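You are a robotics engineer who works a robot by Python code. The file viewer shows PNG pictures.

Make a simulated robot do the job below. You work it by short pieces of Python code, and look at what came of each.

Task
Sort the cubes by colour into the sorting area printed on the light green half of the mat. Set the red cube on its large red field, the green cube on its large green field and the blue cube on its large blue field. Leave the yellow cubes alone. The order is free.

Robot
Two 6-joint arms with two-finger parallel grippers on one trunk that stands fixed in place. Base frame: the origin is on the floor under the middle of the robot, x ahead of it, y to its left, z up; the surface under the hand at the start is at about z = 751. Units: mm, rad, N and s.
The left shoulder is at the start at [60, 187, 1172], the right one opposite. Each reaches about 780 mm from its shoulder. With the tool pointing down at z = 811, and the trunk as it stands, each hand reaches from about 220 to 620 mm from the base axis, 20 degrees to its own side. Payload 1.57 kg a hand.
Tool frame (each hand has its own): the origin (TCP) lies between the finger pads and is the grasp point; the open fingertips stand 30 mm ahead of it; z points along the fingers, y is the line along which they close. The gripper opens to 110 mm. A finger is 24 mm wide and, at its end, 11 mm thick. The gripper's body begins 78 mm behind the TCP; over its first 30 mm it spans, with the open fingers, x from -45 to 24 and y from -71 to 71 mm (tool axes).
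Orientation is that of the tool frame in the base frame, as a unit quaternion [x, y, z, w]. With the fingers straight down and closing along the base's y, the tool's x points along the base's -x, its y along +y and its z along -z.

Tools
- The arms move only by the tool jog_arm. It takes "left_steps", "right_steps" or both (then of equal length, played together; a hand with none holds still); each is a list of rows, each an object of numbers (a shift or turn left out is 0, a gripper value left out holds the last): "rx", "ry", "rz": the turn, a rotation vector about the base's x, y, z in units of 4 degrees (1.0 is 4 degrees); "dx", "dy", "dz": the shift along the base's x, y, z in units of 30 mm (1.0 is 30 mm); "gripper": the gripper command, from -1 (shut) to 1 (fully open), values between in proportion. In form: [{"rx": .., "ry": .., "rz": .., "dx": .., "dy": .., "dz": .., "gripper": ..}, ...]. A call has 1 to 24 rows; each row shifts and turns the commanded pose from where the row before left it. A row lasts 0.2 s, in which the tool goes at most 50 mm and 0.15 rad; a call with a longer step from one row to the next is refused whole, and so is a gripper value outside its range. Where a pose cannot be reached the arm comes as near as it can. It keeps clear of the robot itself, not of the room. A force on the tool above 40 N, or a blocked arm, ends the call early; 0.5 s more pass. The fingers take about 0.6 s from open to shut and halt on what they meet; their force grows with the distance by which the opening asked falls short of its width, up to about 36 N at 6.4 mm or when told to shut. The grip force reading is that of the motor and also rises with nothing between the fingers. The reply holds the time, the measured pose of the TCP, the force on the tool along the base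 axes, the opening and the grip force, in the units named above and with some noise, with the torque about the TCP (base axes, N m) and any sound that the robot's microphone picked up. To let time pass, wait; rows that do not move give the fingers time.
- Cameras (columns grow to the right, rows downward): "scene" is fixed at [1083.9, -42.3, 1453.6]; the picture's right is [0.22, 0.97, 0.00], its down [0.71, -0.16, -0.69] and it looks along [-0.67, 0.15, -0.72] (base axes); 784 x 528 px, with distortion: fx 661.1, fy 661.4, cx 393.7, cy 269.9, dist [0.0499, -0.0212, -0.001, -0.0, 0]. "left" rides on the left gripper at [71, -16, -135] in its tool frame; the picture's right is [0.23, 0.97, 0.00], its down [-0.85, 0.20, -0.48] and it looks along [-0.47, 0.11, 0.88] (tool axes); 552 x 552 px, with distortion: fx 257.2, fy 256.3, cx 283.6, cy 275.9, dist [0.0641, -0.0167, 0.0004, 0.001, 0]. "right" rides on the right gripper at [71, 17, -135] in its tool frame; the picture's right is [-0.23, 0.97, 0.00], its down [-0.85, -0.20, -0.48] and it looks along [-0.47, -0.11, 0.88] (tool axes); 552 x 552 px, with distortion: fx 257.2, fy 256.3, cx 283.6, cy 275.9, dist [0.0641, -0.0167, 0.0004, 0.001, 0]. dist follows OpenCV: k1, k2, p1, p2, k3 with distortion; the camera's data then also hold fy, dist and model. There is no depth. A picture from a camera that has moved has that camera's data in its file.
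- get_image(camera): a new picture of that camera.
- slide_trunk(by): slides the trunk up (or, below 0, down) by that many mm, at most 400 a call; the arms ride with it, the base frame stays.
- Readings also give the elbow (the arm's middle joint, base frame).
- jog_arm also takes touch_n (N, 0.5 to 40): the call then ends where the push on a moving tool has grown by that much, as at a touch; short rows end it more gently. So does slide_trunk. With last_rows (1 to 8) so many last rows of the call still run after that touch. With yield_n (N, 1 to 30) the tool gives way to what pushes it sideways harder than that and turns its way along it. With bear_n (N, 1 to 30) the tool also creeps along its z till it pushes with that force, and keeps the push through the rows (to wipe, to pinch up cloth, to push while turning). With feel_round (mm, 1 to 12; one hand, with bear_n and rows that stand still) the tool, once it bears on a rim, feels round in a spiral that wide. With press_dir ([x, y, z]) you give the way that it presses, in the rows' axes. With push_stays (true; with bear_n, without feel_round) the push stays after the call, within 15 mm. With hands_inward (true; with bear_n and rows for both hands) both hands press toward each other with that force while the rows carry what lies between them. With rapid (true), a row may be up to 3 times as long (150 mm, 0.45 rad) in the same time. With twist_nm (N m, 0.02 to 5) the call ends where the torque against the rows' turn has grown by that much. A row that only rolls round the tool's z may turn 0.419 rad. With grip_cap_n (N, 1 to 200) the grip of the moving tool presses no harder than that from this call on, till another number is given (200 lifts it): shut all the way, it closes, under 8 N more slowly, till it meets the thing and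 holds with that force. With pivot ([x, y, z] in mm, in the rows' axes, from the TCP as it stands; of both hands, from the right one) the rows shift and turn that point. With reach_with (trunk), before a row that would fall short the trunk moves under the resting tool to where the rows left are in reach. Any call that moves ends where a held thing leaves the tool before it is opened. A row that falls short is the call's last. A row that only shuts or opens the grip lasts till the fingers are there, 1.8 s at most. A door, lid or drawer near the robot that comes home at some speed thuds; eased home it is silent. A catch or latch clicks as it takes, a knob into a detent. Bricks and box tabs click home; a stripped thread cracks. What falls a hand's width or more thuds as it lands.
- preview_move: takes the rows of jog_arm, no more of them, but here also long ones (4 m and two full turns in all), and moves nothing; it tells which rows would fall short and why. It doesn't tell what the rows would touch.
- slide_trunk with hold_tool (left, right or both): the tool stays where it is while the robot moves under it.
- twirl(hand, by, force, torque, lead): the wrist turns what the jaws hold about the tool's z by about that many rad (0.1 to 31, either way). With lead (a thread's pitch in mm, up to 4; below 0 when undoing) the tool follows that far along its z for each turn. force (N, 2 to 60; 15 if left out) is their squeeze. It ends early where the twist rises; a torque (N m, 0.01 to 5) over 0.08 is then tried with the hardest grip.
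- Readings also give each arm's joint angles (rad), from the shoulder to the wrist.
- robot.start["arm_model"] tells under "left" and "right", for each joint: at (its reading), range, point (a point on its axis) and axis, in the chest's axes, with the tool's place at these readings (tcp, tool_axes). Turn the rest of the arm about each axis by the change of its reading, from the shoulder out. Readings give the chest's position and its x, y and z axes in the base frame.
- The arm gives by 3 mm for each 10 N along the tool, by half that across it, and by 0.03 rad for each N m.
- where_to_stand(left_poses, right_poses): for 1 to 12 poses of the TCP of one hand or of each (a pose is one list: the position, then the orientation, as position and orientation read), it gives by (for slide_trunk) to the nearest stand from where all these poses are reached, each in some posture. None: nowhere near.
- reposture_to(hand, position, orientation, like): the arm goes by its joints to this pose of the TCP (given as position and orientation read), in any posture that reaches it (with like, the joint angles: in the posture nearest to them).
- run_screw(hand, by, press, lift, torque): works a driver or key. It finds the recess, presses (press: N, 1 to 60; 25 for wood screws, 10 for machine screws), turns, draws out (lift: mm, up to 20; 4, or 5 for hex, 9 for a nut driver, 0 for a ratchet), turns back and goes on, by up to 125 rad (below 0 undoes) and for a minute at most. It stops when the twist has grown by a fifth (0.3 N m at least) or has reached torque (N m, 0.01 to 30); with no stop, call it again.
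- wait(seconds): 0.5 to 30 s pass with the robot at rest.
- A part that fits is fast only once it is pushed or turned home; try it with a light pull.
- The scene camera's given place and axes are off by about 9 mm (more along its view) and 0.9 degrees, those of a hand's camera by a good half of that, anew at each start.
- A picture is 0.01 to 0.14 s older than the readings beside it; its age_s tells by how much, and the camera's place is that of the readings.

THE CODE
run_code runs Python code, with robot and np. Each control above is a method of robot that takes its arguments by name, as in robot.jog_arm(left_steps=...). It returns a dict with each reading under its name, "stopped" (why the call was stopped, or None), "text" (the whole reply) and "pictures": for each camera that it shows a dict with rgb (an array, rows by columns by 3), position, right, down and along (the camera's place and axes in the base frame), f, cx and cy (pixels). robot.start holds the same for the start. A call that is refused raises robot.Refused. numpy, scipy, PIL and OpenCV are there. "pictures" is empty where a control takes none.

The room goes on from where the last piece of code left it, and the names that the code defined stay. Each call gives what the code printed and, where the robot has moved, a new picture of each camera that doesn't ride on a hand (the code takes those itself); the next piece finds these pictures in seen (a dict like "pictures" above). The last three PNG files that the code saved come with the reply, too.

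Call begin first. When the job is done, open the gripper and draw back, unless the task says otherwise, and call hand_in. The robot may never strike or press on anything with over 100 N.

Request:
begin()

```text
The code runs in /workdir/runs/start0.
clock: 0.0
left_position: [371.6, 167.0, 975.5]
left_orientation: [0.0, 1.0, 0.0, -0.001]
left_wrist_force: [-0.4, 0.2, -0.1]
left_ft_torque: [-0.01, 0.03, 0.0]
left_grip_width: 109.9
left_finger_force: 0.0
left_joint angles: [-0.063, 0.438, 0.0, 2.159, 0.002, 0.545, 0.061]
left_elbow: [212.6, 179.0, 1419.0]
right_position: [435.2, -179.5, 1024.8]
right_orientation: [0.0, 1.0, 0.0, -0.001]
right_wrist_force: [1.2, -0.3, 0.5]
right_ft_torque: [0.0, -0.01, -0.02]
right_grip_width: 109.8
right_finger_force: 0.1
right_joint angles: [-0.021, 0.483, 0.0, 1.806, 0.0, 0.85, 0.023]
right_elbow: [220.6, -182.7, 1408.8]
trunk travel left (down, up): [-700.0, 290.0]
chest position: [0.4, -0.1, 1171.8]
chest axes: [[1.0, -0.0002, -0.0013], [0.0002, 1.0, 0.0], [0.0013, 0.0, 1.0]]
at 0 s; pictures: scene
```

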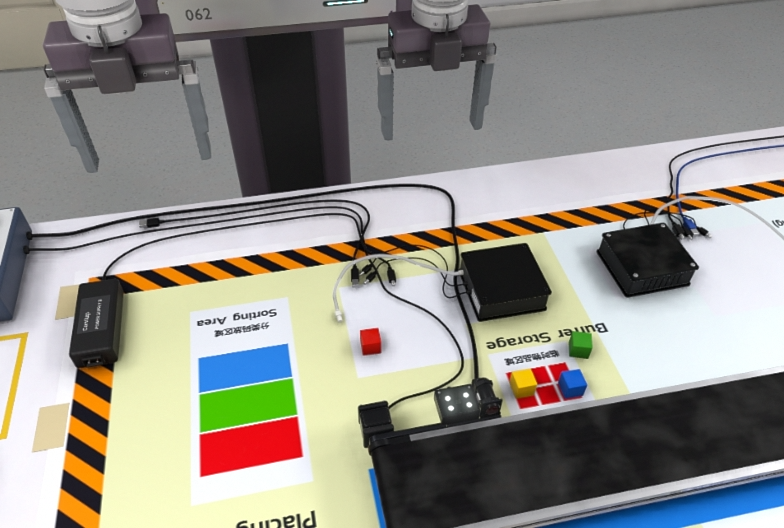

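```python
import cv2
from PIL import Image
print(robot.start.keys())
sc=robot.start['pictures']['scene']
print({k:v for k,v in sc.items() if k!='rgb'})
def save(p,name,scale=1,crop=None):
    im=Image.fromarray(p['rgb'])
    if crop: im=im.crop(crop)
    if scale!=1: im=im.resize((int(im.width*scale),int(im.height*scale)),Image.LANCZOS)
    im.save(name)
def Kd(p):
    K=np.array([[p['f'],0,p['cx']],[0,p.get('fy',p['f']),p['cy']],[0,0,1.]])
    return K,np.array(p.get('dist',[0]*5),float)
def ray(p,u,v):
    K,d=Kd(p)
    x,y=cv2.undistortPoints(np.array([[[u,v]]],float),K,d)[0,0]
    r=x*np.array(p['right'])+y*np.array(p['down'])+np.array(p['along'])
    return np.array(p['position'],float),r/np.linalg.norm(r)
def hit(p,u,v,z):
    o,r=ray(p,u,v); return o+r*(z-o[2])/r[2]
def proj(p,P):
    K,d=Kd(p)
    R=np.array([p['right'],p['down'],p['along']],float)
    q=(np.atleast_2d(P)-np.array(p['position']))@R.T
    return cv2.projectPoints(q.reshape(-1,1,3),np.zeros(3),np.zeros(3),K,d)[0].reshape(-1,2)
for n,(u,v,z) in dict(red=(370,337,776),green=(581,340,776),blue=(572,379,776),yel=(523,378,776),fb=(244,367,751),fg=(247,405,751),fr=(251,447,751)).items():
    print(n,hit(sc,u,v,z).round())
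L=robot.get_image(camera='left'); R=robot.get_image(camera='right')
print(L.keys())
L=L['pictures']['left'];R=R['pictures']['right']
print({k:v for k,v in L.items() if k!='rgb'})
save(L,'l.png',1.5);save(R,'r.png',1.5);save(sc,'s.png',3,(300,220,680,480))
```

```text
dict_keys(['stopped', 'text', 'clock', 'left_position', 'left_orientation', 'left_wrist_force', 'left_ft_torque', 'left_grip_width', 'left_finger_force', 'left_joint angles', 'left_elbow', 'right_position', 'right_orientation', 'right_wrist_force', 'right_ft_torque', 'right_grip_width', 'right_finger_force', 'right_joint angles', 'right_elbow', 'trunk travel left (down, up)', 'chest position', 'chest axes', 'pictures', 'arm_model'])
{'position': array([1083.9,  -42.3, 1453.6]), 'right': array([0.2222, 0.975 , 0.    ]), 'down': array([ 0.7054, -0.1608, -0.6904]), 'along': array([-0.6731,  0.1534, -0.7235]), 'f': 661.1, 'cx': 393.7, 'cy': 269.9, 'fy': 661.4, 'dist': array([ 0.0499, -0.0212, -0.001 , -0.    ,  0.    ]), 'model': 'radial', 'age_s': 0.021}
red [563.  45. 776.]
green [628. 308. 776.]
blue [681. 272. 776.]
yel [667. 215. 776.]
fb [ 556. -119.  751.]
fg [ 613. -119.  751.]
fr [ 671. -119.  751.]
dict_keys(['stopped', 'text', 'taken', 'pictures'])
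{'position': array([ 299.2,  150.3, 1110.7]), 'right': array([-2.258e-01,  9.742e-01, -7.000e-04]), 'down': array([0.8563, 0.1988, 0.4766]), 'along': array([ 0.4645,  0.1071, -0.8791]), 'f': 257.2, 'cx': 283.6, 'cy': 275.9, 'fy': 256.3, 'dist': array([ 0.0641, -0.0167,  0.0004,  0.001 ,  0.    ]), 'model': 'radial', 'age_s': 0.025}
at 0 s; pictures: l.png, r.png, s.png
```

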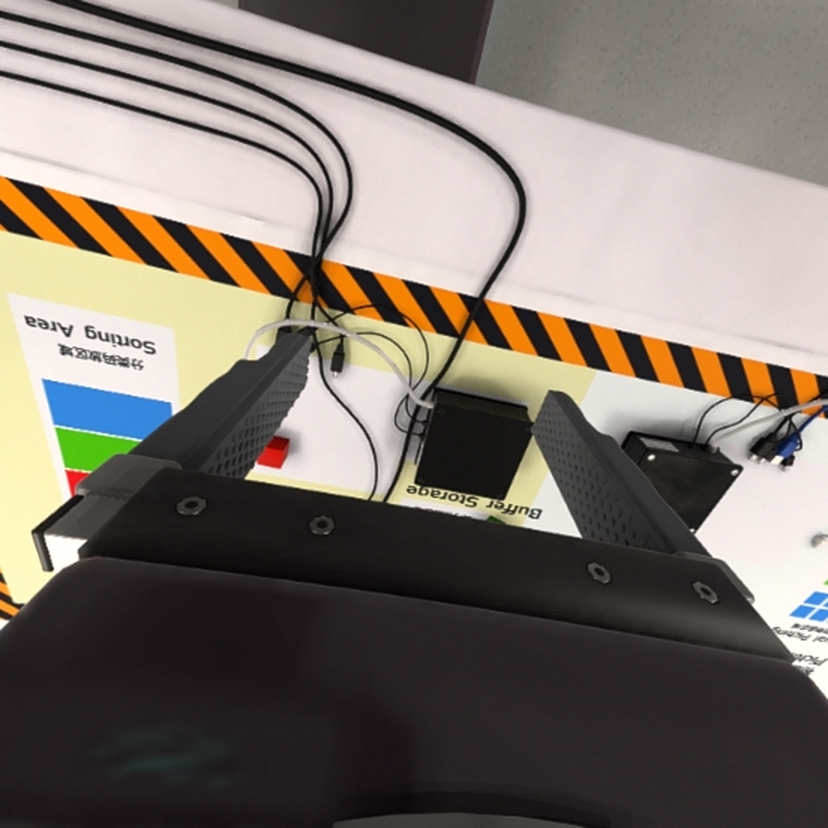

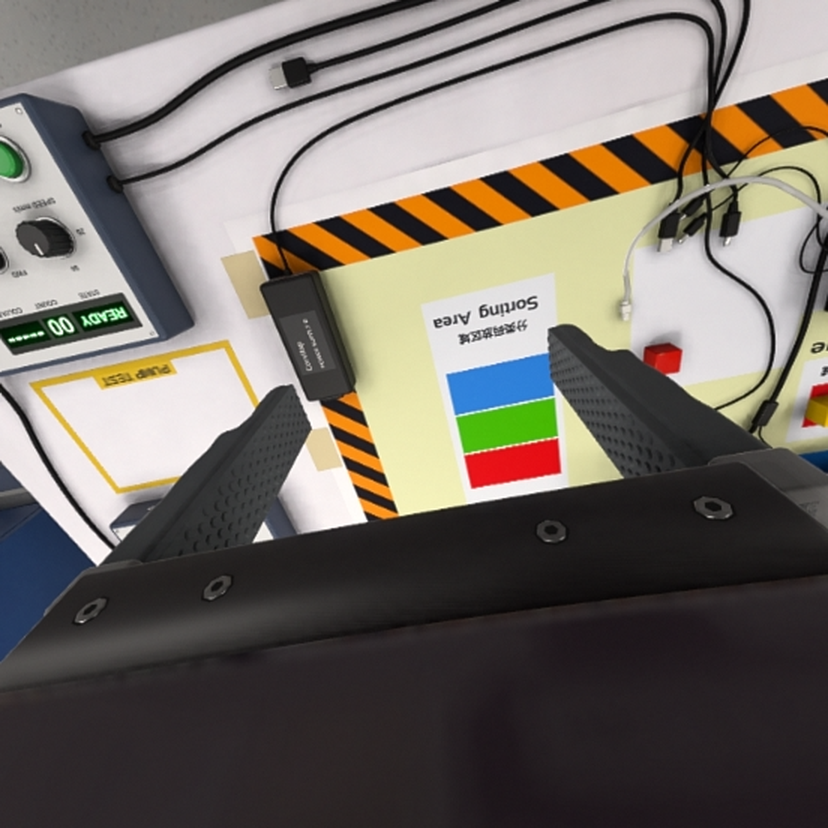

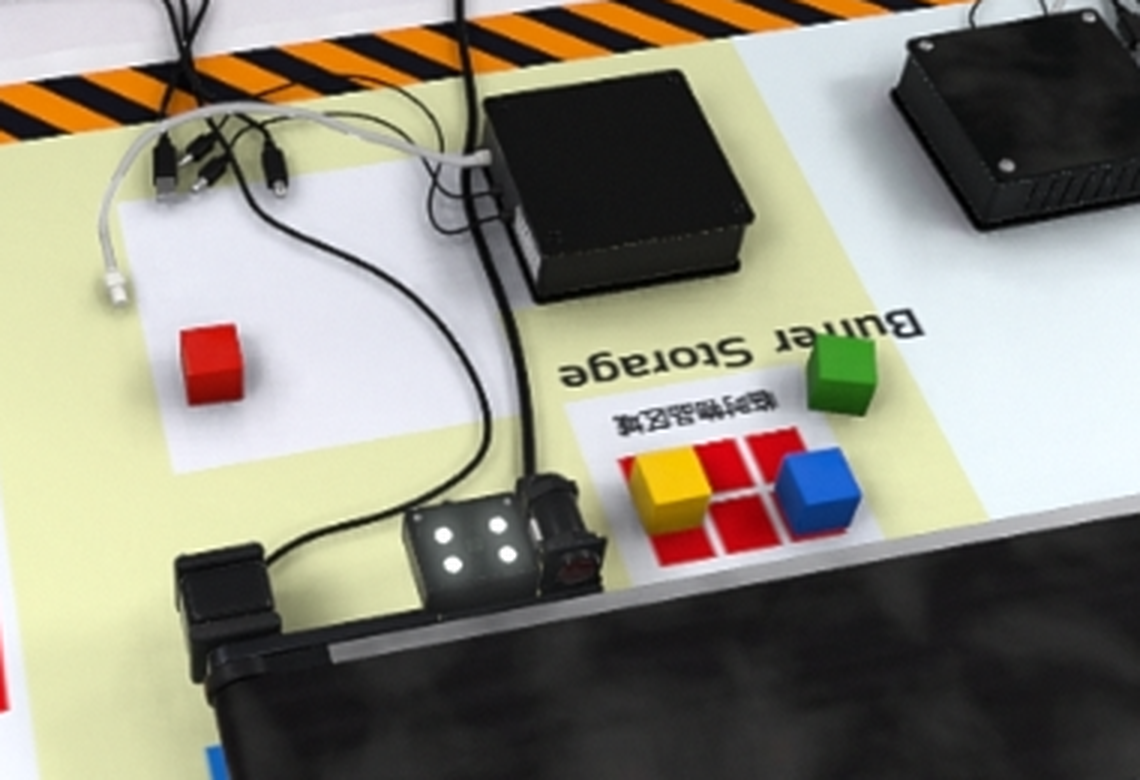

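```python
print(robot.start['arm_model']['left'])
from scipy.spatial.transform import Rotation as Rot
def Q(yaw=0,tilt=0):
    # yaw about base z; tilt: fingers lean outward (+x)
    return Rot.from_euler('z',yaw,degrees=True)*Rot.from_euler('y',-tilt,degrees=True)*Rot.from_quat([0,1,0,0])
for n,p in dict(red=(563,45),green=(628,308),blue=(681,272),fb=(556,-119),fg=(613,-119),fr=(671,-119)).items():
  for hand in ['left','right']:
    out=[]
    for tilt in (0,15,30):
        ps=[[*p,z,*Q(0,tilt).as_quat()] for z in (783,860)]
        r=robot.where_to_stand(**{hand+'_poses':[[float(a) for a in x] for x in ps]})
        out.append(r['text'][:120])
    print(n,hand,out)
```

```text
{'at': [-0.06266, 0.4379, 0.0, 2.1595, 0.00122, 0.54384, 0.06126], 'range': [[-2.25147, 2.25147], [-0.31416, 2.70526], [0.0, 0.0], [0.03491, 2.56563], [-2.86234, 2.86234], [-0.95993, 2.00713], [-3.00197, 3.00197]], 'point': [[58.6, 187.4, -99.6], [58.5, 187.4, 0.4], [94.7, 185.1, 78.1], [209.3, 177.9, 245.2], [279.4, 173.5, 193.7], [367.9, 168.0, 47.6], [368.0, 167.9, -22.4]], 'axis': [[-0.0013, 0.0, 1.0], [0.0626, 0.998, 0.0001], [0.0, 0.0, 0.0], [0.0626, 0.998, 0.0001], [-0.5177, 0.0324, 0.8549], [0.0615, 0.9981, -0.0006], [-0.0015, 0.0007, 1.0]], 'slides': [False, False, False, False, False, False, False], 'tcp': [368.2, 167.8, -195.4], 'tool_axes': [[-1.0, 0.0004, -0.0015], [0.0004, 1.0, -0.0007], [0.0015, -0.0007, -1.0]]}
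red left ['by: None', 'by: -100.0', 'by: -100.0']
red right ['by: None', 'by: -100.0', 'by: -100.0']
green left ['by: None', 'by: None', 'by: -100.0']
green right ['by: None', 'by: None', 'by: None']
blue left ['by: None', 'by: None', 'by: -100.0']
blue right ['by: None', 'by: None', 'by: None']
fb left ['by: None', 'by: None', 'by: None']
fb right ['by: -100.0', 'by: -100.0', 'by: 0.0']
fg left ['by: None', 'by: None', 'by: None']
fg right ['by: None', 'by: -100.0', 'by: -100.0']
fr left ['by: None', 'by: None', 'by: None']
fr right ['by: None', 'by: None', 'by: -100.0']
at 0 s; pictures: scene
```

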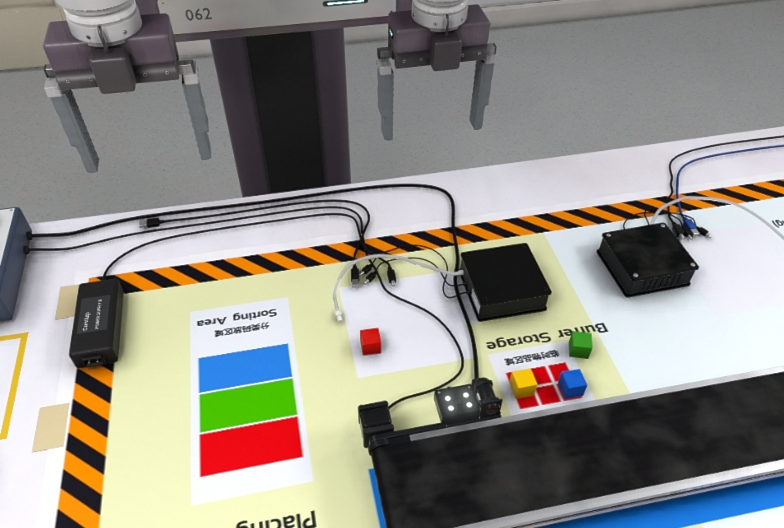

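```python
from scipy.optimize import least_squares
AM=robot.start['arm_model']
def fk(hand,q):
    m=AM[hand]; Rm=np.eye(3); t=np.zeros(3); pts=[]
    for i in range(7):
        a=np.array(m['axis'][i]); p=np.array(m['point'][i])
        pts.append(Rm@p+t)
        if np.linalg.norm(a)<.5: continue
        Ri=Rot.from_rotvec(a/np.linalg.norm(a)*(q[i]-m['at'][i])).as_matrix()
        t=t+Rm@(p-Ri@p); Rm=Rm@Ri
    return Rm@np.array(m['tcp'])+t, Rm@np.array(m['tool_axes']).T, pts
def ik(hand,P,Rr,cz,q0=None):
    m=AM[hand]; idx=[0,1,3,4,5,6]
    lo=np.array([m['range'][i][0] for i in idx]);hi=np.array([m['range'][i][1] for i in idx])
    def f(x):
        q=np.zeros(7);q[idx]=x
        p,R_,_=fk(hand,q)
        return np.r_[p+[0.4,0,cz]-P,200*(Rot.from_matrix(R_)*Rr.inv()).as_rotvec()]
    s=least_squares(f,np.array(m['at'])[idx] if q0 is None else q0,bounds=(lo,hi))
    return s.x.round(2),round(np.linalg.norm(s.fun),1)
for cz in (1072,1012):
  print('cz',cz)
  for n,hand,p,yaw in [('red','right',(563,45),10),('green','left',(628,308),0),('blue','left',(681,272),10),('fb','left',(556,-110),-30),('fg','left',(613,-110),-28),('fr','right',(671,-119),5)]:
    for tilt in (20,30,35):
        print(n,hand,tilt,ik(hand,np.array([*p,785]),Q(yaw,tilt),cz),ik(hand,np.array([*p,870]),Q(yaw,tilt),cz))
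for p,yaw in [((556,-110),-30),((613,-110),-28)]:
    for tilt in (25,30,35,40):
        ps=[[*p,z,*Q(yaw,tilt).as_quat()] for z in (783,860)]
        print(p,tilt,robot.where_to_stand(left_poses=[[float(a) for a in x] for x in ps])['text'])
```

```text
cz 1072
red right 20 (array([-0.48,  1.13,  1.22, -0.22,  0.47,  0.49]), np.float64(0.0)) (array([-0.48,  0.94,  1.24, -0.17,  0.63,  0.42]), np.float64(0.0))
red right 30 (array([-0.5 ,  1.07,  1.46, -0.95,  0.2 ,  1.23]), np.float64(0.0)) (array([-0.5 ,  0.86,  1.5 , -0.53,  0.33,  0.79]), np.float64(0.0))
red right 35 (array([-0.52,  1.06,  1.55, -1.82,  0.2 ,  2.11]), np.float64(0.0)) (array([-0.52,  0.84,  1.61, -1.03,  0.23,  1.3 ]), np.float64(0.0))
green left 20 (array([ 0.24,  1.22,  0.99,  0.15,  0.59, -0.35]), np.float64(0.0)) (array([ 0.24,  1.04,  1.02,  0.12,  0.74, -0.32]), np.float64(0.0))
green left 30 (array([ 0.26,  1.14,  1.29,  0.56,  0.25, -0.78]), np.float64(0.0)) (array([ 0.26,  0.93,  1.33,  0.35,  0.39, -0.56]), np.float64(0.0))
green left 35 (array([ 0.27,  1.12,  1.4 , -1.8 , -0.16,  1.58]), np.float64(0.0)) (array([ 0.27,  0.9 ,  1.45,  0.69,  0.25, -0.9 ]), np.float64(0.0))
blue left 20 (array([ 0.13,  1.57,  0.25, -0.02,  0.96,  0.05]), np.float64(4.6)) (array([ 0.13,  1.41,  0.25, -0.02,  1.13,  0.05]), np.float64(2.8))
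blue left 30 (array([ 0.13,  1.3 ,  0.91, -0.06,  0.42,  0.1 ]), np.float64(0.0)) (array([ 0.13,  1.1 ,  0.97, -0.05,  0.55,  0.08]), np.float64(0.0))
blue left 35 (array([ 0.12,  1.25,  1.07, -0.14,  0.21,  0.18]), np.float64(0.0)) (array([ 0.12,  1.05,  1.14, -0.09,  0.35,  0.12]), np.float64(0.0))
fb left 20 (array([-0.54,  1.21,  1.04, -0.01,  0.55,  0.03]), np.float64(0.0)) (array([-0.54,  1.02,  1.07, -0.01,  0.71,  0.02]), np.float64(0.0))
fb left 30 (array([-0.54,  1.12,  1.33, -0.05,  0.17,  0.07]), np.float64(0.0)) (array([-0.54,  0.91,  1.38, -0.03,  0.33,  0.04]), np.float64(0.0))
fb left 35 (array([-0.54,  1.1 ,  1.44,  1.  , -0.01, -0.98]), np.float64(0.0)) (array([-0.54,  0.89,  1.49, -0.07,  0.15,  0.09]), np.float64(0.0))
fg left 20 (array([-0.49,  1.57,  0.25, -0.  ,  0.96,  0.01]), np.float64(5.3)) (array([-0.49,  1.41,  0.25, -0.  ,  1.12,  0.  ]), np.float64(3.4))
fg left 30 (array([-0.49,  1.3 ,  0.9 , -0.  ,  0.42,  0.01]), np.float64(0.0)) (array([-0.49,  1.11,  0.96, -0.  ,  0.55,  0.01]), np.float64(0.0))
fg left 35 (array([-0.49,  1.26,  1.06, -0.01,  0.22,  0.02]), np.float64(0.0)) (array([-0.49,  1.05,  1.13, -0.01,  0.35,  0.01]), np.float64(0.0))
fr right 20 (array([-0.11,  1.44,  0.52, -0.01,  0.83,  0.03]), np.float64(0.0)) (array([-0.11,  1.25,  0.59, -0.01,  0.96,  0.03]), np.float64(0.0))
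fr right 30 (array([-0.12,  1.24,  1.03, -0.04,  0.34,  0.07]), np.float64(0.0)) (array([-0.12,  1.05,  1.09, -0.03,  0.48,  0.05]), np.float64(0.0))
fr right 35 (array([-0.12,  1.21,  1.17, -0.12,  0.15,  0.14]), np.float64(0.0)) (array([-0.12,  1.  ,  1.24, -0.06,  0.29,  0.08]), np.float64(0.0))
cz 1012
red right 20 (array([-0.48,  0.99,  1.25, -0.19,  0.58,  0.44]), np.float64(0.0)) (array([-0.48,  0.84,  1.19, -0.14,  0.79,  0.39]), np.float64(0.0))
red right 30 (array([-0.5 ,  0.91,  1.5 , -0.62,  0.28,  0.89]), np.float64(0.0)) (array([-0.5 ,  0.74,  1.47, -0.37,  0.46,  0.62]), np.float64(0.0))
red right 35 (array([-0.52,  0.9 ,  1.6 , -1.26,  0.2 ,  1.54]), np.float64(0.0)) (array([-0.52,  0.7 ,  1.58, -0.63,  0.33,  0.89]), np.float64(0.0))
green left 20 (array([ 0.24,  1.09,  1.03,  0.13,  0.69, -0.33]), np.float64(0.0)) (array([ 0.24,  0.96,  0.95,  0.11,  0.9 , -0.29]), np.float64(0.0))
green left 30 (array([ 0.26,  0.99,  1.33,  0.4 ,  0.34, -0.61]), np.float64(0.0)) (array([ 0.26,  0.82,  1.3 ,  0.26,  0.53, -0.45]), np.float64(0.0))
green left 35 (array([ 0.27,  0.96,  1.45,  0.84,  0.21, -1.06]), np.float64(0.0)) (array([ 0.27,  0.78,  1.43,  0.44,  0.37, -0.64]), np.float64(0.0))
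blue left 20 (array([ 0.13,  1.46,  0.25, -0.02,  1.08,  0.05]), np.float64(2.4)) (array([ 0.13,  1.3 ,  0.25, -0.02,  1.22,  0.05]), np.float64(6.7))
blue left 30 (array([ 0.13,  1.15,  0.97, -0.05,  0.5 ,  0.09]), np.float64(0.0)) (array([ 0.13,  1.01,  0.92, -0.04,  0.69,  0.07]), np.float64(0.0))
blue left 35 (array([ 0.12,  1.1 ,  1.13, -0.1 ,  0.3 ,  0.14]), np.float64(0.0)) (array([ 0.12,  0.94,  1.11, -0.06,  0.48,  0.1 ]), np.float64(0.0))
fb left 20 (array([-0.54,  1.07,  1.07, -0.01,  0.65,  0.02]), np.float64(0.0)) (array([-0.54,  0.93,  1.  , -0.01,  0.86,  0.02]), np.float64(0.0))
fb left 30 (array([-0.54,  0.97,  1.37, -0.03,  0.28,  0.05]), np.float64(0.0)) (array([-0.54,  0.8 ,  1.34, -0.02,  0.48,  0.04]), np.float64(0.0))
fb left 35 (array([-0.54,  0.94,  1.49, -0.11,  0.1 ,  0.13]), np.float64(0.0)) (array([-0.54,  0.76,  1.47, -0.04,  0.3 ,  0.05]), np.float64(0.0))
fg left 20 (array([-0.49,  1.46,  0.25, -0.  ,  1.08,  0.01]), np.float64(3.0)) (array([-0.49,  1.3 ,  0.25, -0.  ,  1.22,  0.  ]), np.float64(7.3))
fg left 30 (array([-0.49,  1.16,  0.96, -0.  ,  0.5 ,  0.01]), np.float64(0.0)) (array([-0.49,  1.01,  0.91, -0.  ,  0.7 ,  0.01]), np.float64(0.0))
fg left 35 (array([-0.49,  1.1 ,  1.12, -0.01,  0.3 ,  0.01]), np.float64(0.0)) (array([-0.49,  0.94,  1.1 , -0.01,  0.49,  0.01]), np.float64(0.0))
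fr right 20 (array([-0.11,  1.29,  0.6 , -0.01,  0.9 ,  0.03]), np.float64(0.0)) (array([-0.11,  1.23,  0.4 , -0.01,  1.17,  0.03]), np.float64(0.0))
fr right 30 (array([-0.12,  1.1 ,  1.08, -0.04,  0.44,  0.06]), np.float64(0.0)) (array([-0.12,  0.95,  1.04, -0.03,  0.63,  0.05]), np.float64(0.0))
fr right 35 (array([-0.12,  1.06,  1.23, -0.07,  0.24,  0.1 ]), np.float64(0.0)) (array([-0.12,  0.89,  1.21, -0.04,  0.43,  0.06]), np.float64(0.0))
(556, -110) 25 by: -100.0
(556, -110) 30 by: -100.0
(556, -110) 35 by: -100.0
(556, -110) 40 by: -100.0
(613, -110) 25 by: None
(613, -110) 30 by: -100.0
(613, -110) 35 by: -100.0
(613, -110) 40 by: -100.0
at 0 s; pictures: scene
```

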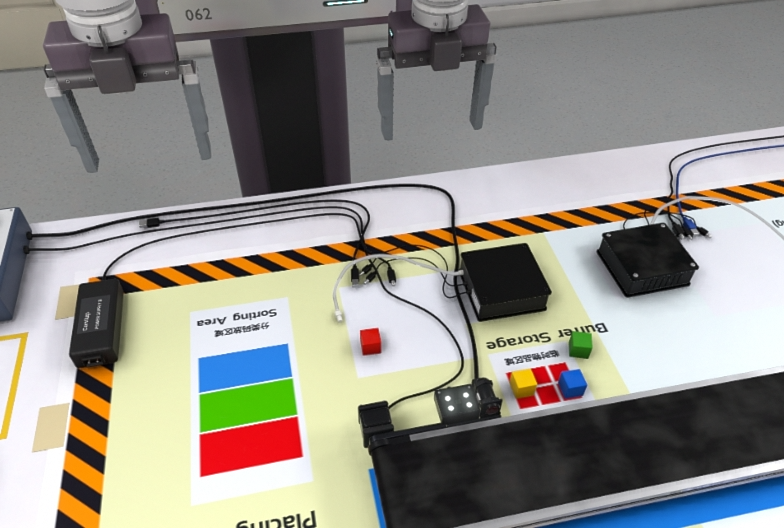

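```python
st=dict(robot.start)
def upd(r):
    st.update({k:v for k,v in r.items() if k!='pictures'}); return r
def pose(h): return np.array(st[h+'_position'],float),Rot.from_quat(st[h+'_orientation'])
def show(h):
    p,R_=pose(h); z=R_.as_matrix()[:,2]; y=R_.as_matrix()[:,1]
    print(h,p,'tilt %.1f yaw %.1f ydz %.3f'%(np.degrees(np.arccos(-z[2])),np.degrees(np.arctan2(-y[0],y[1])),y[2]),'F',st[h+'_wrist_force'],'w',st[h+'_grip_width'],st[h+'_finger_force'],'stop',st['stopped'],'q',st[h+'_joint angles'])
def rows(h,P,Rr=None,step=25,rstep=0.08,grip=None,frm=None):
    p,R0=frm or pose(h)
    d=np.array(P,float)-p
    rv=np.zeros(3) if Rr is None else (Rr*R0.inv()).as_rotvec()
    n=int(max(1,np.ceil(np.linalg.norm(d)/step),np.ceil(np.linalg.norm(rv)/rstep)))
    row=dict(zip(['dx','dy','dz','rx','ry','rz'],[float(a) for a in np.r_[d/n/30,np.degrees(rv)/n/4]]))
    if grip is not None: row['gripper']=float(grip)
    return [dict(row) for _ in range(n)]
def goto(h,P,Rr=None,step=25,rstep=0.08,grip=None,**kw):
    rs=rows(h,P,Rr,step,rstep,grip)
    for i in range(0,len(rs),24):
        r=upd(robot.jog_arm(**{h+'_steps':rs[i:i+24]},**kw))
        if r['stopped']: print(r['text']);break
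    show(h); return r
def prev(h,P,Rr=None):
    print(robot.preview_move(**{h+'_steps':rows(h,P,Rr,40,0.12)})['text'])
def cam(h): return robot.get_image(camera=h)['pictures'][h]
def gw(w): return w/55.-1
r=upd(robot.slide_trunk(by=-130,hold_tool='both'));print(r['text'])
prev('left',[630,270,900],Q(8,25))
prev('right',[560,-60,900],Q(10,25))
```

```text
clock: 2.7
left_position: [371.6, 167.5, 975.7]
left_orientation: [0.0, 1.0, 0.0, -0.001]
left_wrist_force: [-0.2, 0.0, 0.3]
left_ft_torque: [0.0, 0.01, -0.01]
left_grip_width: 109.9
left_finger_force: 0.1
left_joint angles: [-0.061, 0.157, 0.0, 1.951, 0.0, 1.033, 0.059]
left_elbow: [140.3, 184.0, 1318.8]
right_position: [435.3, -179.4, 1025.2]
right_orientation: [0.0, 1.0, 0.0, -0.001]
right_wrist_force: [-0.7, 0.1, -0.5]
right_ft_torque: [-0.02, -0.01, 0.0]
right_grip_width: 109.8
right_finger_force: 0.1
right_joint angles: [-0.021, 0.325, 0.0, 1.51, 0.0, 1.309, 0.023]
right_elbow: [187.2, -182.9, 1300.1]
trunk travel left (down, up): [-570.0, 420.0]
chest position: [0.7, -0.1, 1041.9]
chest axes: [[1.0, 0.0, -0.001], [0.0, 1.0, 0.0], [0.001, 0.0, 1.0]]
every row is in reach
every row is in reach
at 3 s; pictures: scene
```

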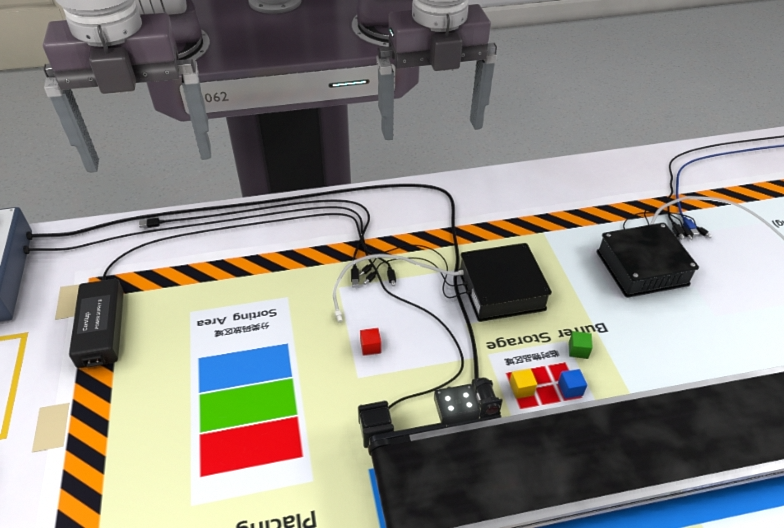

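```python
goto('left',[620,270,900],Q(8,25))
goto('right',[560,-90,900],Q(10,25))
L1=cam('left');R1=cam('right')
save(L1,'l.png',2);save(R1,'r.png',2)
```

```text
left [619. 270. 901.] tilt 24.9 yaw 8.1 ydz -0.000 F [-0.6, -0.1, 0.1] w 109.9 0.0 stop None q [0.15, 0.791, 0.0, 1.304, 0.005, 0.611, -0.01]
right [558.1 -90.7 900.6] tilt 24.9 yaw 9.9 ydz 0.003 F [-0.1, 0.1, -0.2] w 109.8 0.1 stop None q [-0.194, 0.602, 0.0, 1.667, -0.017, 0.435, 0.035]
at 9 s; pictures: scene, l.png, r.png
```

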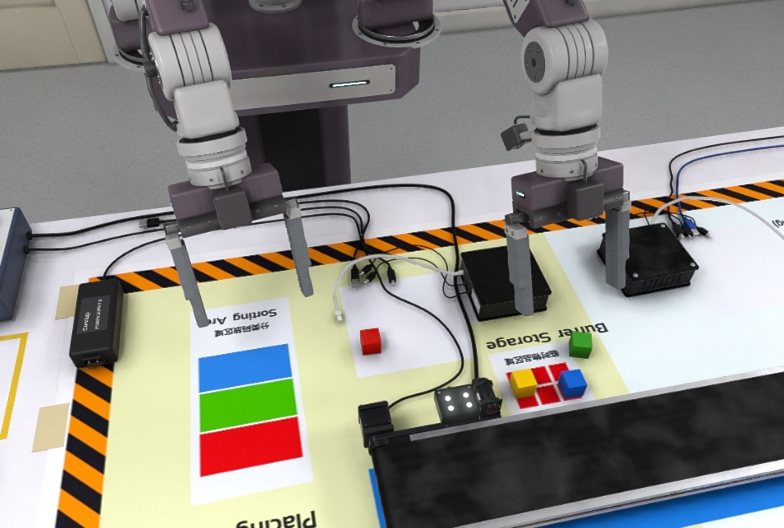

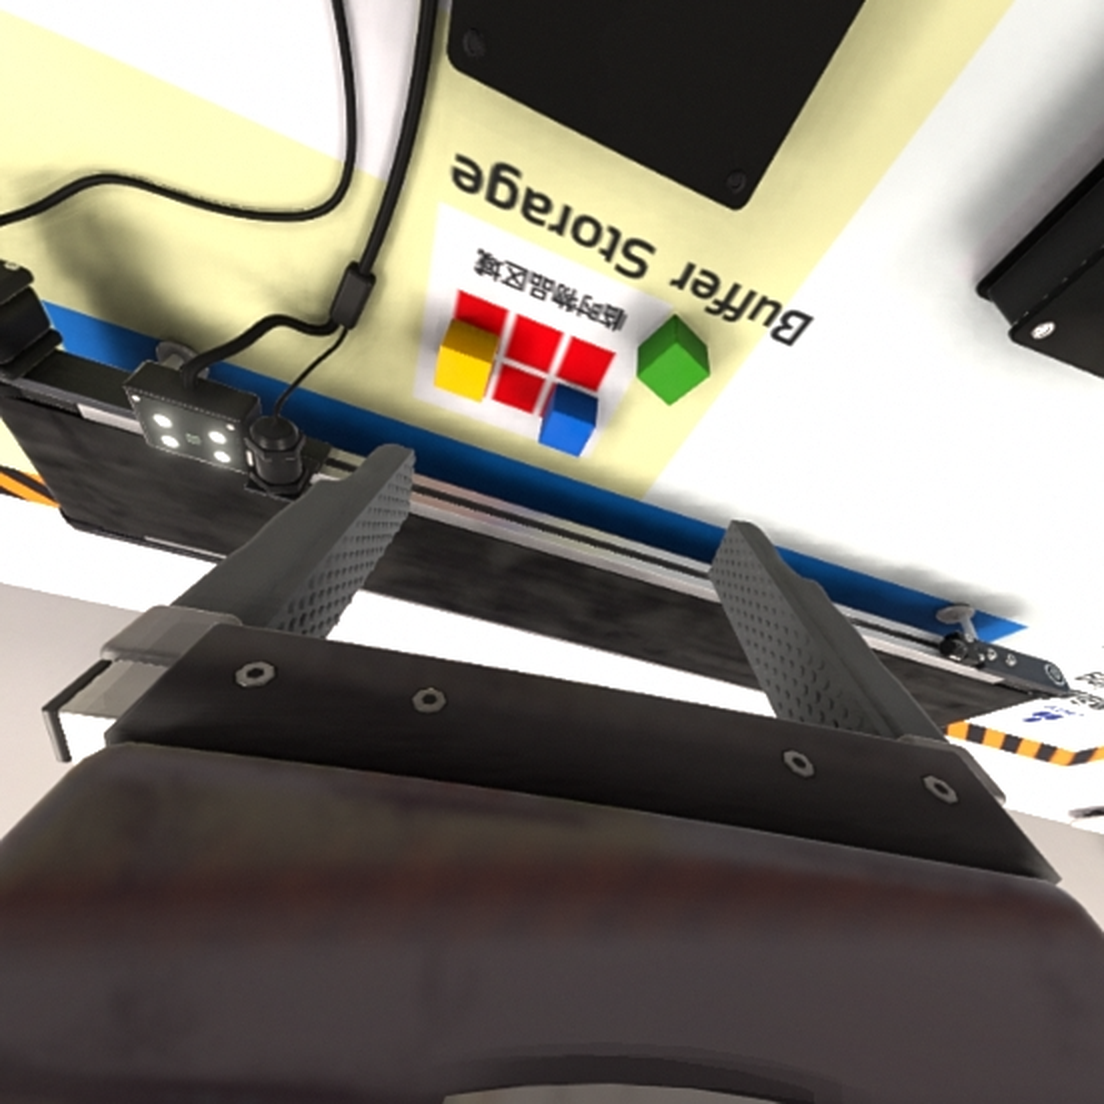

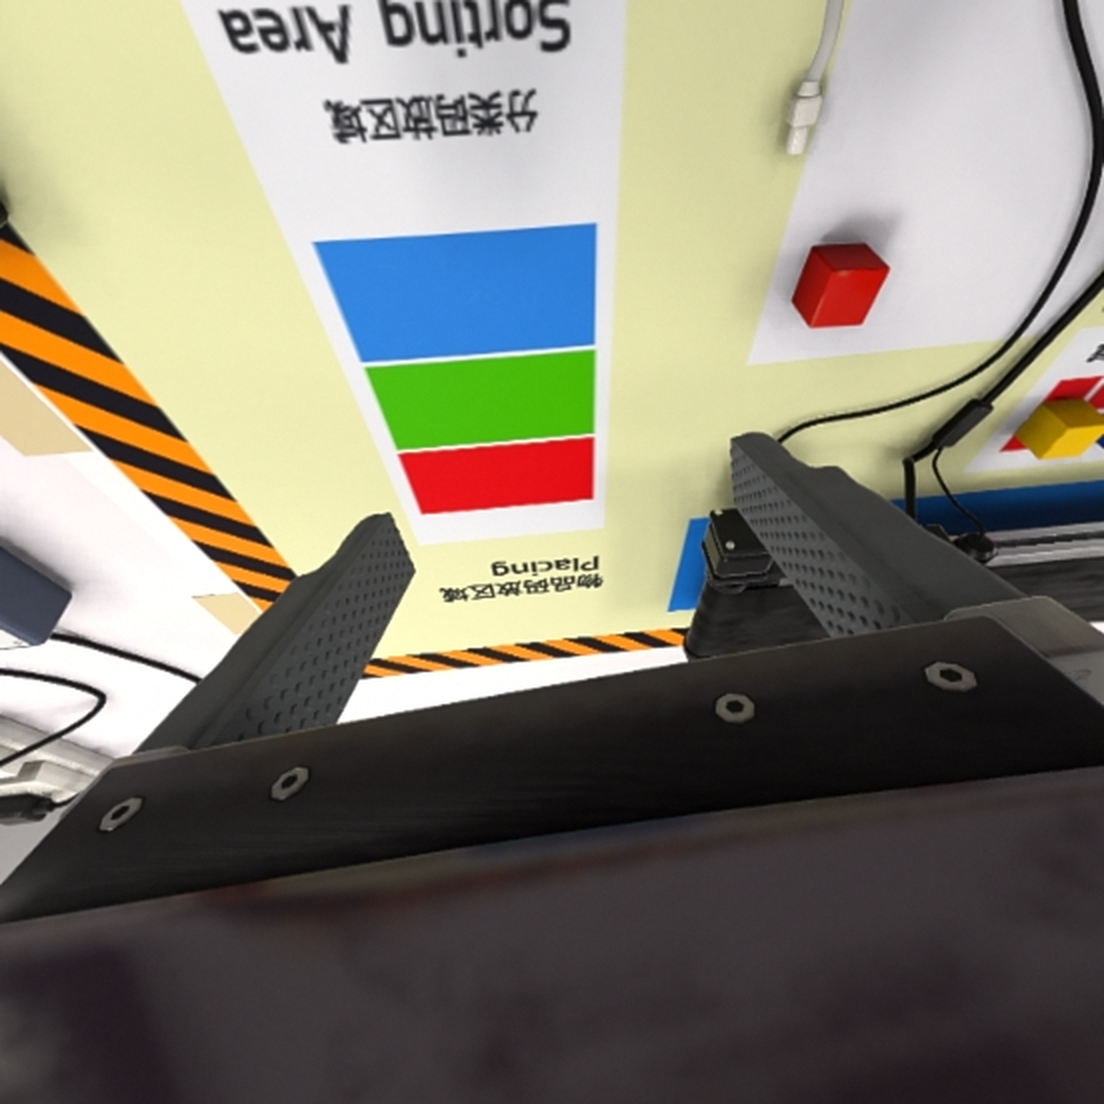

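```python
ZT=751
def mask(p,col):
    h=cv2.cvtColor(p['rgb'],cv2.COLOR_RGB2HSV).astype(int);H,S,V=h[...,0],h[...,1],h[...,2]
    m={'red':(H<8)|(H>170),'green':(H>42)&(H<80),'blue':(H>98)&(H<120),'yellow':(H>17)&(H<30)}[col]
    return (m&(S>(130 if col!='yellow' else 170))&(V>35)).astype(np.uint8)
def corners(x,y,yaw,s,z0=None):
    z0=ZT if z0 is None else z0
    c=np.array([[a,b,k] for a in(-.5,.5) for b in(-.5,.5) for k in(0,1)])*s
    return Rot.from_euler('z',yaw,degrees=True).apply(c)+[x,y,z0]
def blob(p,col,P):
    m=mask(p,col);n,lab,stt,cen=cv2.connectedComponentsWithStats(m)
    u=proj(p,P)[0]; ok=[i for i in range(1,n) if stt[i,4]>80]
    i=min(ok,key=lambda i:np.linalg.norm(cen[i]-u))
    return np.argwhere(lab==i)[:,::-1].astype(float)
ang=np.linspace(0,2*np.pi,48,endpoint=False);D=np.c_[np.cos(ang),np.sin(ang)]
def fit(p,col,g,s=None):
    b=blob(p,col,[g[0],g[1],ZT+12]); sup=(b@D.T).max(0)+0.2
    best=None
    for y0 in (-30,0,30):
        f=lambda x:(proj(p,corners(x[0],x[1],x[2],s or x[3]))@D.T).max(0)-sup
        r=least_squares(f,[g[0],g[1],y0,25])
        if best is None or r.cost<best.cost:best=r
    x=best.x.copy();x[2]=(x[2]+45)%90-45
    return x.round(1),round(np.sqrt(2*best.cost/48),2)
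def overlay(p,fits,name,sc_=5,m=50):
    uv=np.vstack([proj(p,corners(*f)) for f in fits]); a=np.maximum(uv.min(0)-m,0).astype(int); b=(uv.max(0)+m).astype(int)
    im=cv2.resize(p['rgb'][a[1]:b[1],a[0]:b[0]],None,fx=sc_,fy=sc_,interpolation=cv2.INTER_CUBIC)
    for f in fits:
        q=((proj(p,corners(*f))-a+.5)*sc_).astype(int)
        for i in range(8):
            for k in(1,2,4):
                if i^k>i: cv2.line(im,tuple(map(int,q[i])),tuple(map(int,q[i^k])),(255,0,255),1)
    Image.fromarray(im).save(name)
G=dict(red=(563,45),green=(628,308),blue=(681,272),yellow=(667,215))
F={}
for c in G:
    print(c,'scene',fit(sc,c,G[c]))
    p=R1 if c=='red' else L1
    F[c]=fit(p,c,G[c]);print(c,'hand',F[c])
overlay(L1,[F[c][0] for c in('green','blue','yellow')],'l.png');overlay(R1,[F['red'][0]],'r.png')
for n,uvs in dict(b=[(313,241),(597,223),(595,345),(362,362)],g=[(365,367),(595,350),(594,432),(398,450)],r=[(400,455),(594,437),(593,499),(423,514)]).items():
    P=np.array([hit(R1,u/2-.25,v/2-.25,ZT) for u,v in uvs]);print(n,P[:,:2].round().tolist(),P.mean(0).round(1))
```

```text
red scene (array([559.4,  45.4,  -2.3,  22.4]), np.float64(0.27))
red hand (array([561.9,  45.9,  -2.3,  23.6]), np.float64(0.24))
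green scene (array([624.3, 310.7, -19.6,  22.7]), np.float64(0.66))
green hand (array([627.5, 314.2, -20.9,  23. ]), np.float64(0.27))
blue scene (array([678.5, 276.9,  -0.8,  21.9]), np.float64(0.34))
blue hand (array([682. , 280.1,  -1.4,  22.4]), np.float64(0.31))
yellow scene (array([6.647e+02, 2.175e+02, 6.000e-01, 2.200e+01]), np.float64(0.43))
yellow hand (array([669. , 219.5,   2.7,  22.2]), np.float64(0.32))
b [[531.0, -179.0], [532.0, -63.0], [586.0, -63.0], [585.0, -180.0]] [ 558.6 -121.1  751. ]
g [[588.0, -179.0], [589.0, -63.0], [642.0, -63.0], [643.0, -179.0]] [ 615.6 -121.   751. ]
r [[647.0, -179.0], [646.0, -63.0], [701.0, -63.0], [700.0, -180.0]] [ 673.7 -121.2  751. ]
at 9 s; pictures: l.png, r.png
```

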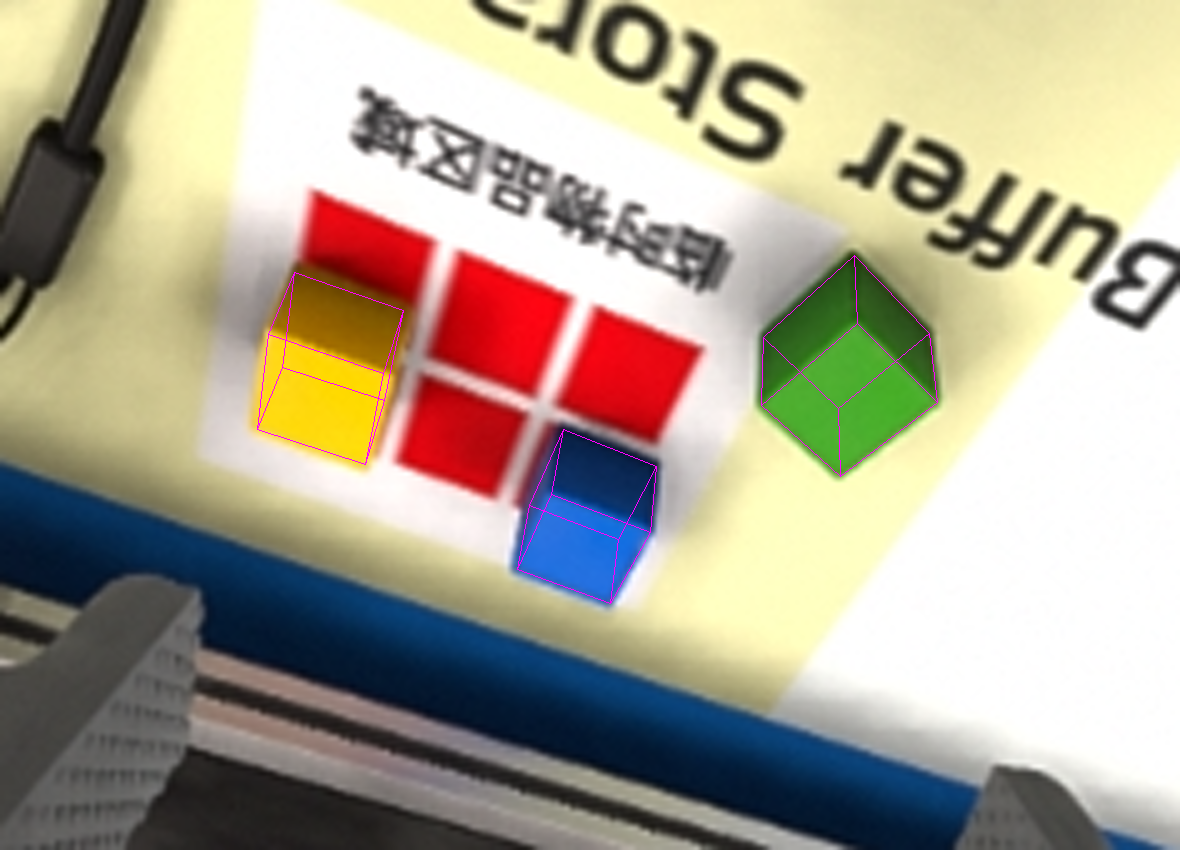

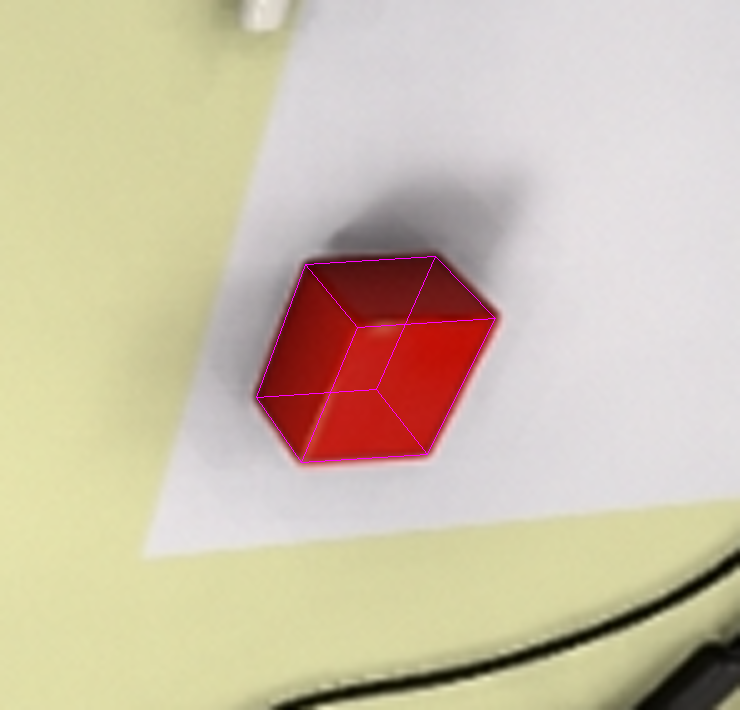

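```python
def grasp_pose(x,y,yaw,tilt,clear=3.0):
    Rr=Q(yaw,tilt);z=Rr.as_matrix()[:,2];t=np.radians(tilt)
    tz=ZT+clear+30*np.cos(t)+12*np.sin(t)
    c=np.array([x,y,ZT+12.]);k=(tz-c[2])/np.cos(t)
    return c-k*z,Rr,z
gp,gR,gz=grasp_pose(562,46,-2.3,26)
print(gp,ik('right',gp,gR,1042),ik('right',gp+[0,0,45],gR,1042),ik('right',gp+[112,-167,0],Q(0,26),1042))
prev('right',gp+[0,0,90],gR)
goto('right',gp+[0,0,90],gR,grip=gw(56))
goto('right',gp+[0,0,40],gR,step=15)
R2=cam('right');f=fit(R2,'red',G['red']);print(f)
save(R2,'r.png',2)
```

```text
[550.68188944  46.45458228 786.22427515] (array([-0.55,  1.  ,  1.4 , -0.63,  0.43,  1.13]), np.float64(0.0)) (array([-0.55,  0.9 ,  1.41, -0.53,  0.51,  1.02]), np.float64(0.0)) (array([-0.13,  1.18,  1.  , -0.12,  0.51,  0.22]), np.float64(0.0))
every row is in reach
right [552.5  49.2 875.9] tilt 26.1 yaw -2.2 ydz -0.004 F [0.0, 0.6, 0.3] w 56.6 0.0 stop None q [-0.562, 0.806, 0.0, 1.386, -0.452, 0.613, 0.927]
right [549.8  43.7 826.5] tilt 26.0 yaw -2.0 ydz -0.002 F [0.3, 0.2, -0.5] w 56.6 0.1 stop None q [-0.553, 0.89, 0.0, 1.447, -0.56, 0.483, 1.047]
(array([562.7,  44.6,  -2.6,  23.8]), np.float64(0.27))
at 12 s; pictures: scene, r.png
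```

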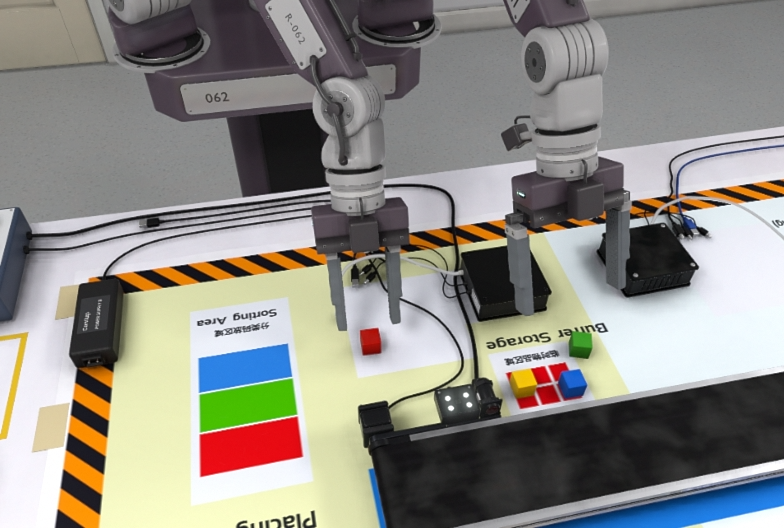

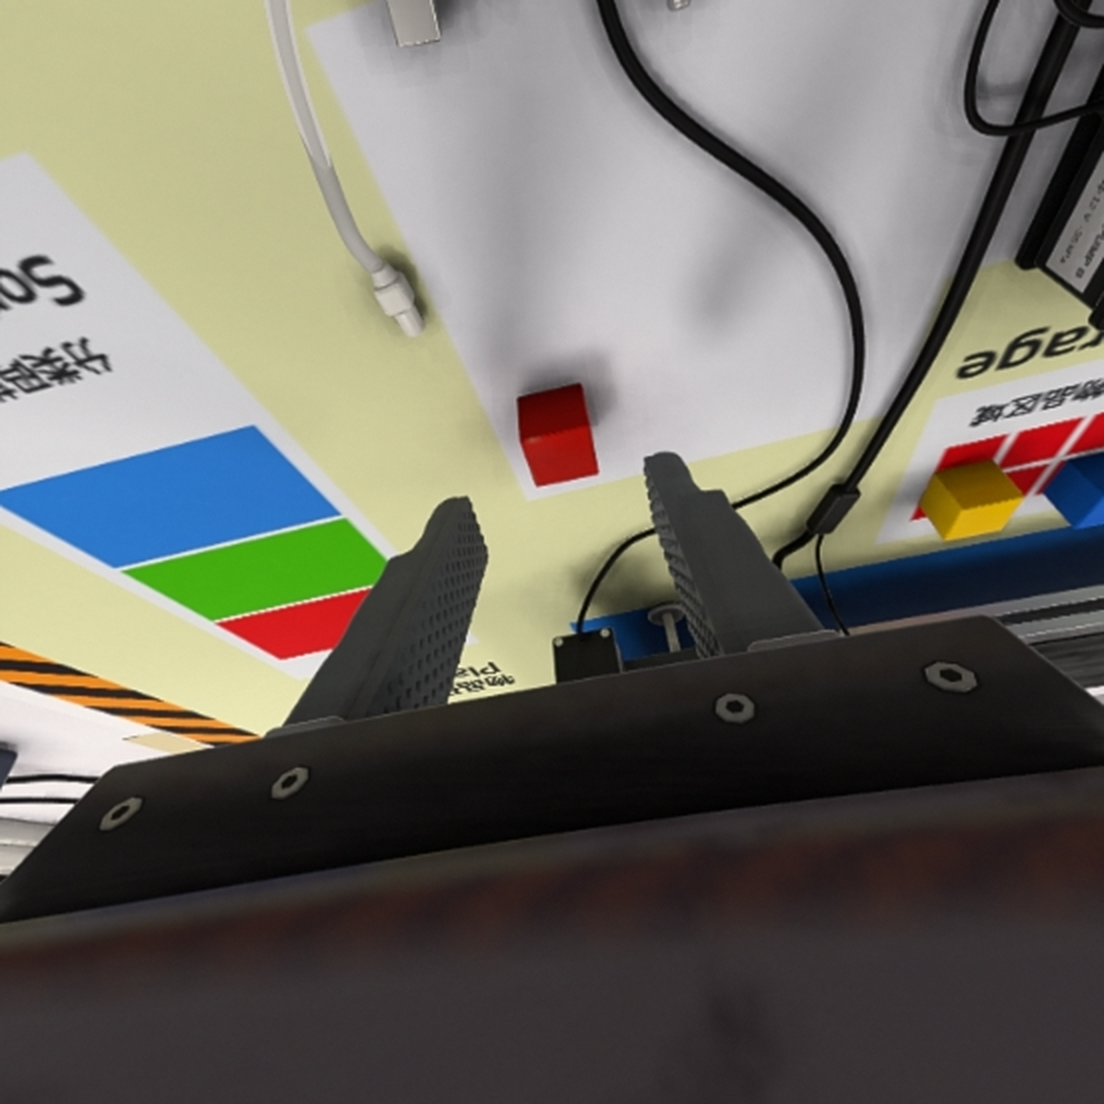

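```python
def fingers(h,p):
    P,R_=pose(h);w=st[h+'_grip_width']/2
    for s in(-1,1):
        print(s,(proj(p,P+R_.apply([[12,s*w,30],[-12,s*w,30],[12,s*(w+11),30]]))*2+.5).round().tolist())
upd(robot.wait(seconds=0.5));show('right')
fingers('right',R2)
gp,gR,gz=grasp_pose(562.5,45,-2.5,26)
goto('right',gp+[0,0,12],gR,step=8)
R3=cam('right');print(fit(R3,'red',G['red']))
goto('right',gp,gR,step=4,touch_n=4)
R3=cam('right');print(fit(R3,'red',G['red']))
save(R3,'r.png',4,(170,150,400,350))
```

```text
right [549.8  43.6 826.7] tilt 26.0 yaw -2.0 ydz -0.000 F [-0.4, 1.0, 1.0] w 56.6 0.1 stop None q [-0.552, 0.888, 0.0, 1.447, -0.559, 0.483, 1.045]
-1 [[474.0, 495.0], [494.0, 555.0], [443.0, 502.0]]
1 [[639.0, 459.0], [650.0, 523.0], [673.0, 451.0]]
right [552.1  45.4 798. ] tilt 26.0 yaw -2.6 ydz -0.004 F [-0.7, 0.3, 0.6] w 56.6 0.1 stop None q [-0.557, 0.96, 0.0, 1.424, -0.62, 0.449, 1.124]
(array([562.1,  43.3,  -2.8,  24.2]), np.float64(0.27))
right [549.9  46.1 786. ] tilt 26.1 yaw -2.5 ydz 0.004 F [-0.9, 0.1, 0.7] w 56.6 0.1 stop None q [-0.555, 0.986, 0.0, 1.431, -0.654, 0.415, 1.164]
(array([562.6,  44. ,  -2.5,  24.1]), np.float64(0.32))
at 14 s; pictures: scene, r.png
```

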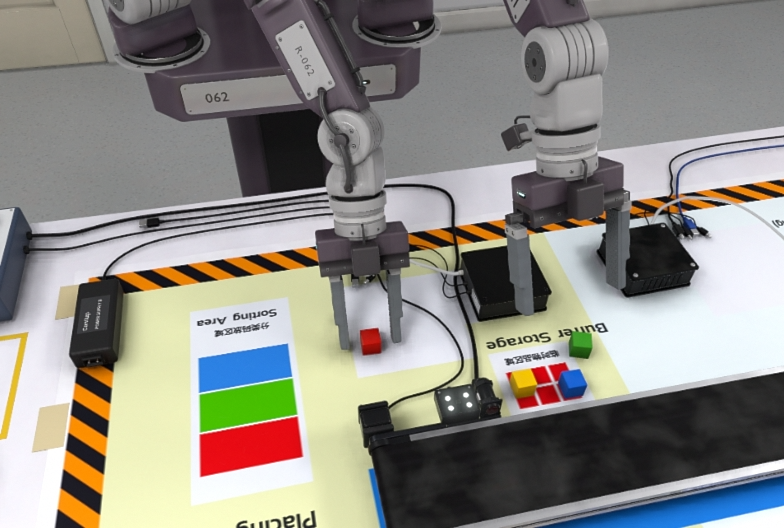

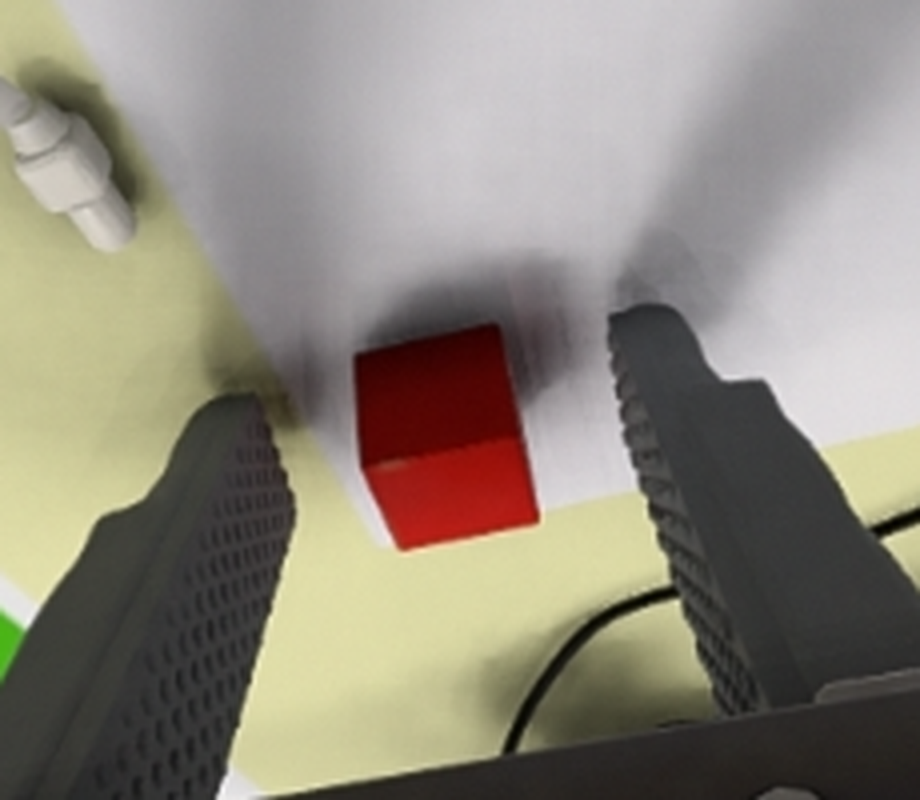

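```python
def grip(h,g,n=4,**kw):
    r=upd(robot.jog_arm(**{h+'_steps':[{'gripper':float(g)}]+[{} for _ in range(n)]},**kw));show(h);return r
upd(robot.jog_arm(right_steps=[{'dy':-1/30,'dx':1/30}]))
grip('right',-1,grip_cap_n=18)
pg,_=pose('right');zg=pg[2]
goto('right',pg+[0,0,20],step=7)
goto('right',pg+[0,0,70],step=15)
R4=cam('right');save(R4,'r.png',4,(170,150,400,350))
```

```text
right [550.9  45.9 787. ] tilt 25.8 yaw -2.6 ydz 0.006 F [0.3, -0.4, 0.6] w 23.9 16.9 stop None q [-0.55, 0.988, 0.0, 1.422, -0.628, 0.421, 1.136]
right [551.8  44.4 806.7] tilt 25.8 yaw -2.6 ydz 0.006 F [0.0, -0.3, 1.4] w 23.9 16.7 stop None q [-0.548, 0.941, 0.0, 1.428, -0.576, 0.454, 1.077]
right [550.3  46.4 855.7] tilt 25.8 yaw -2.5 ydz 0.006 F [-0.1, 0.3, -0.2] w 23.9 17.0 stop None q [-0.553, 0.831, 0.0, 1.428, -0.478, 0.55, 0.967]
at 20 s; pictures: scene, r.png
```

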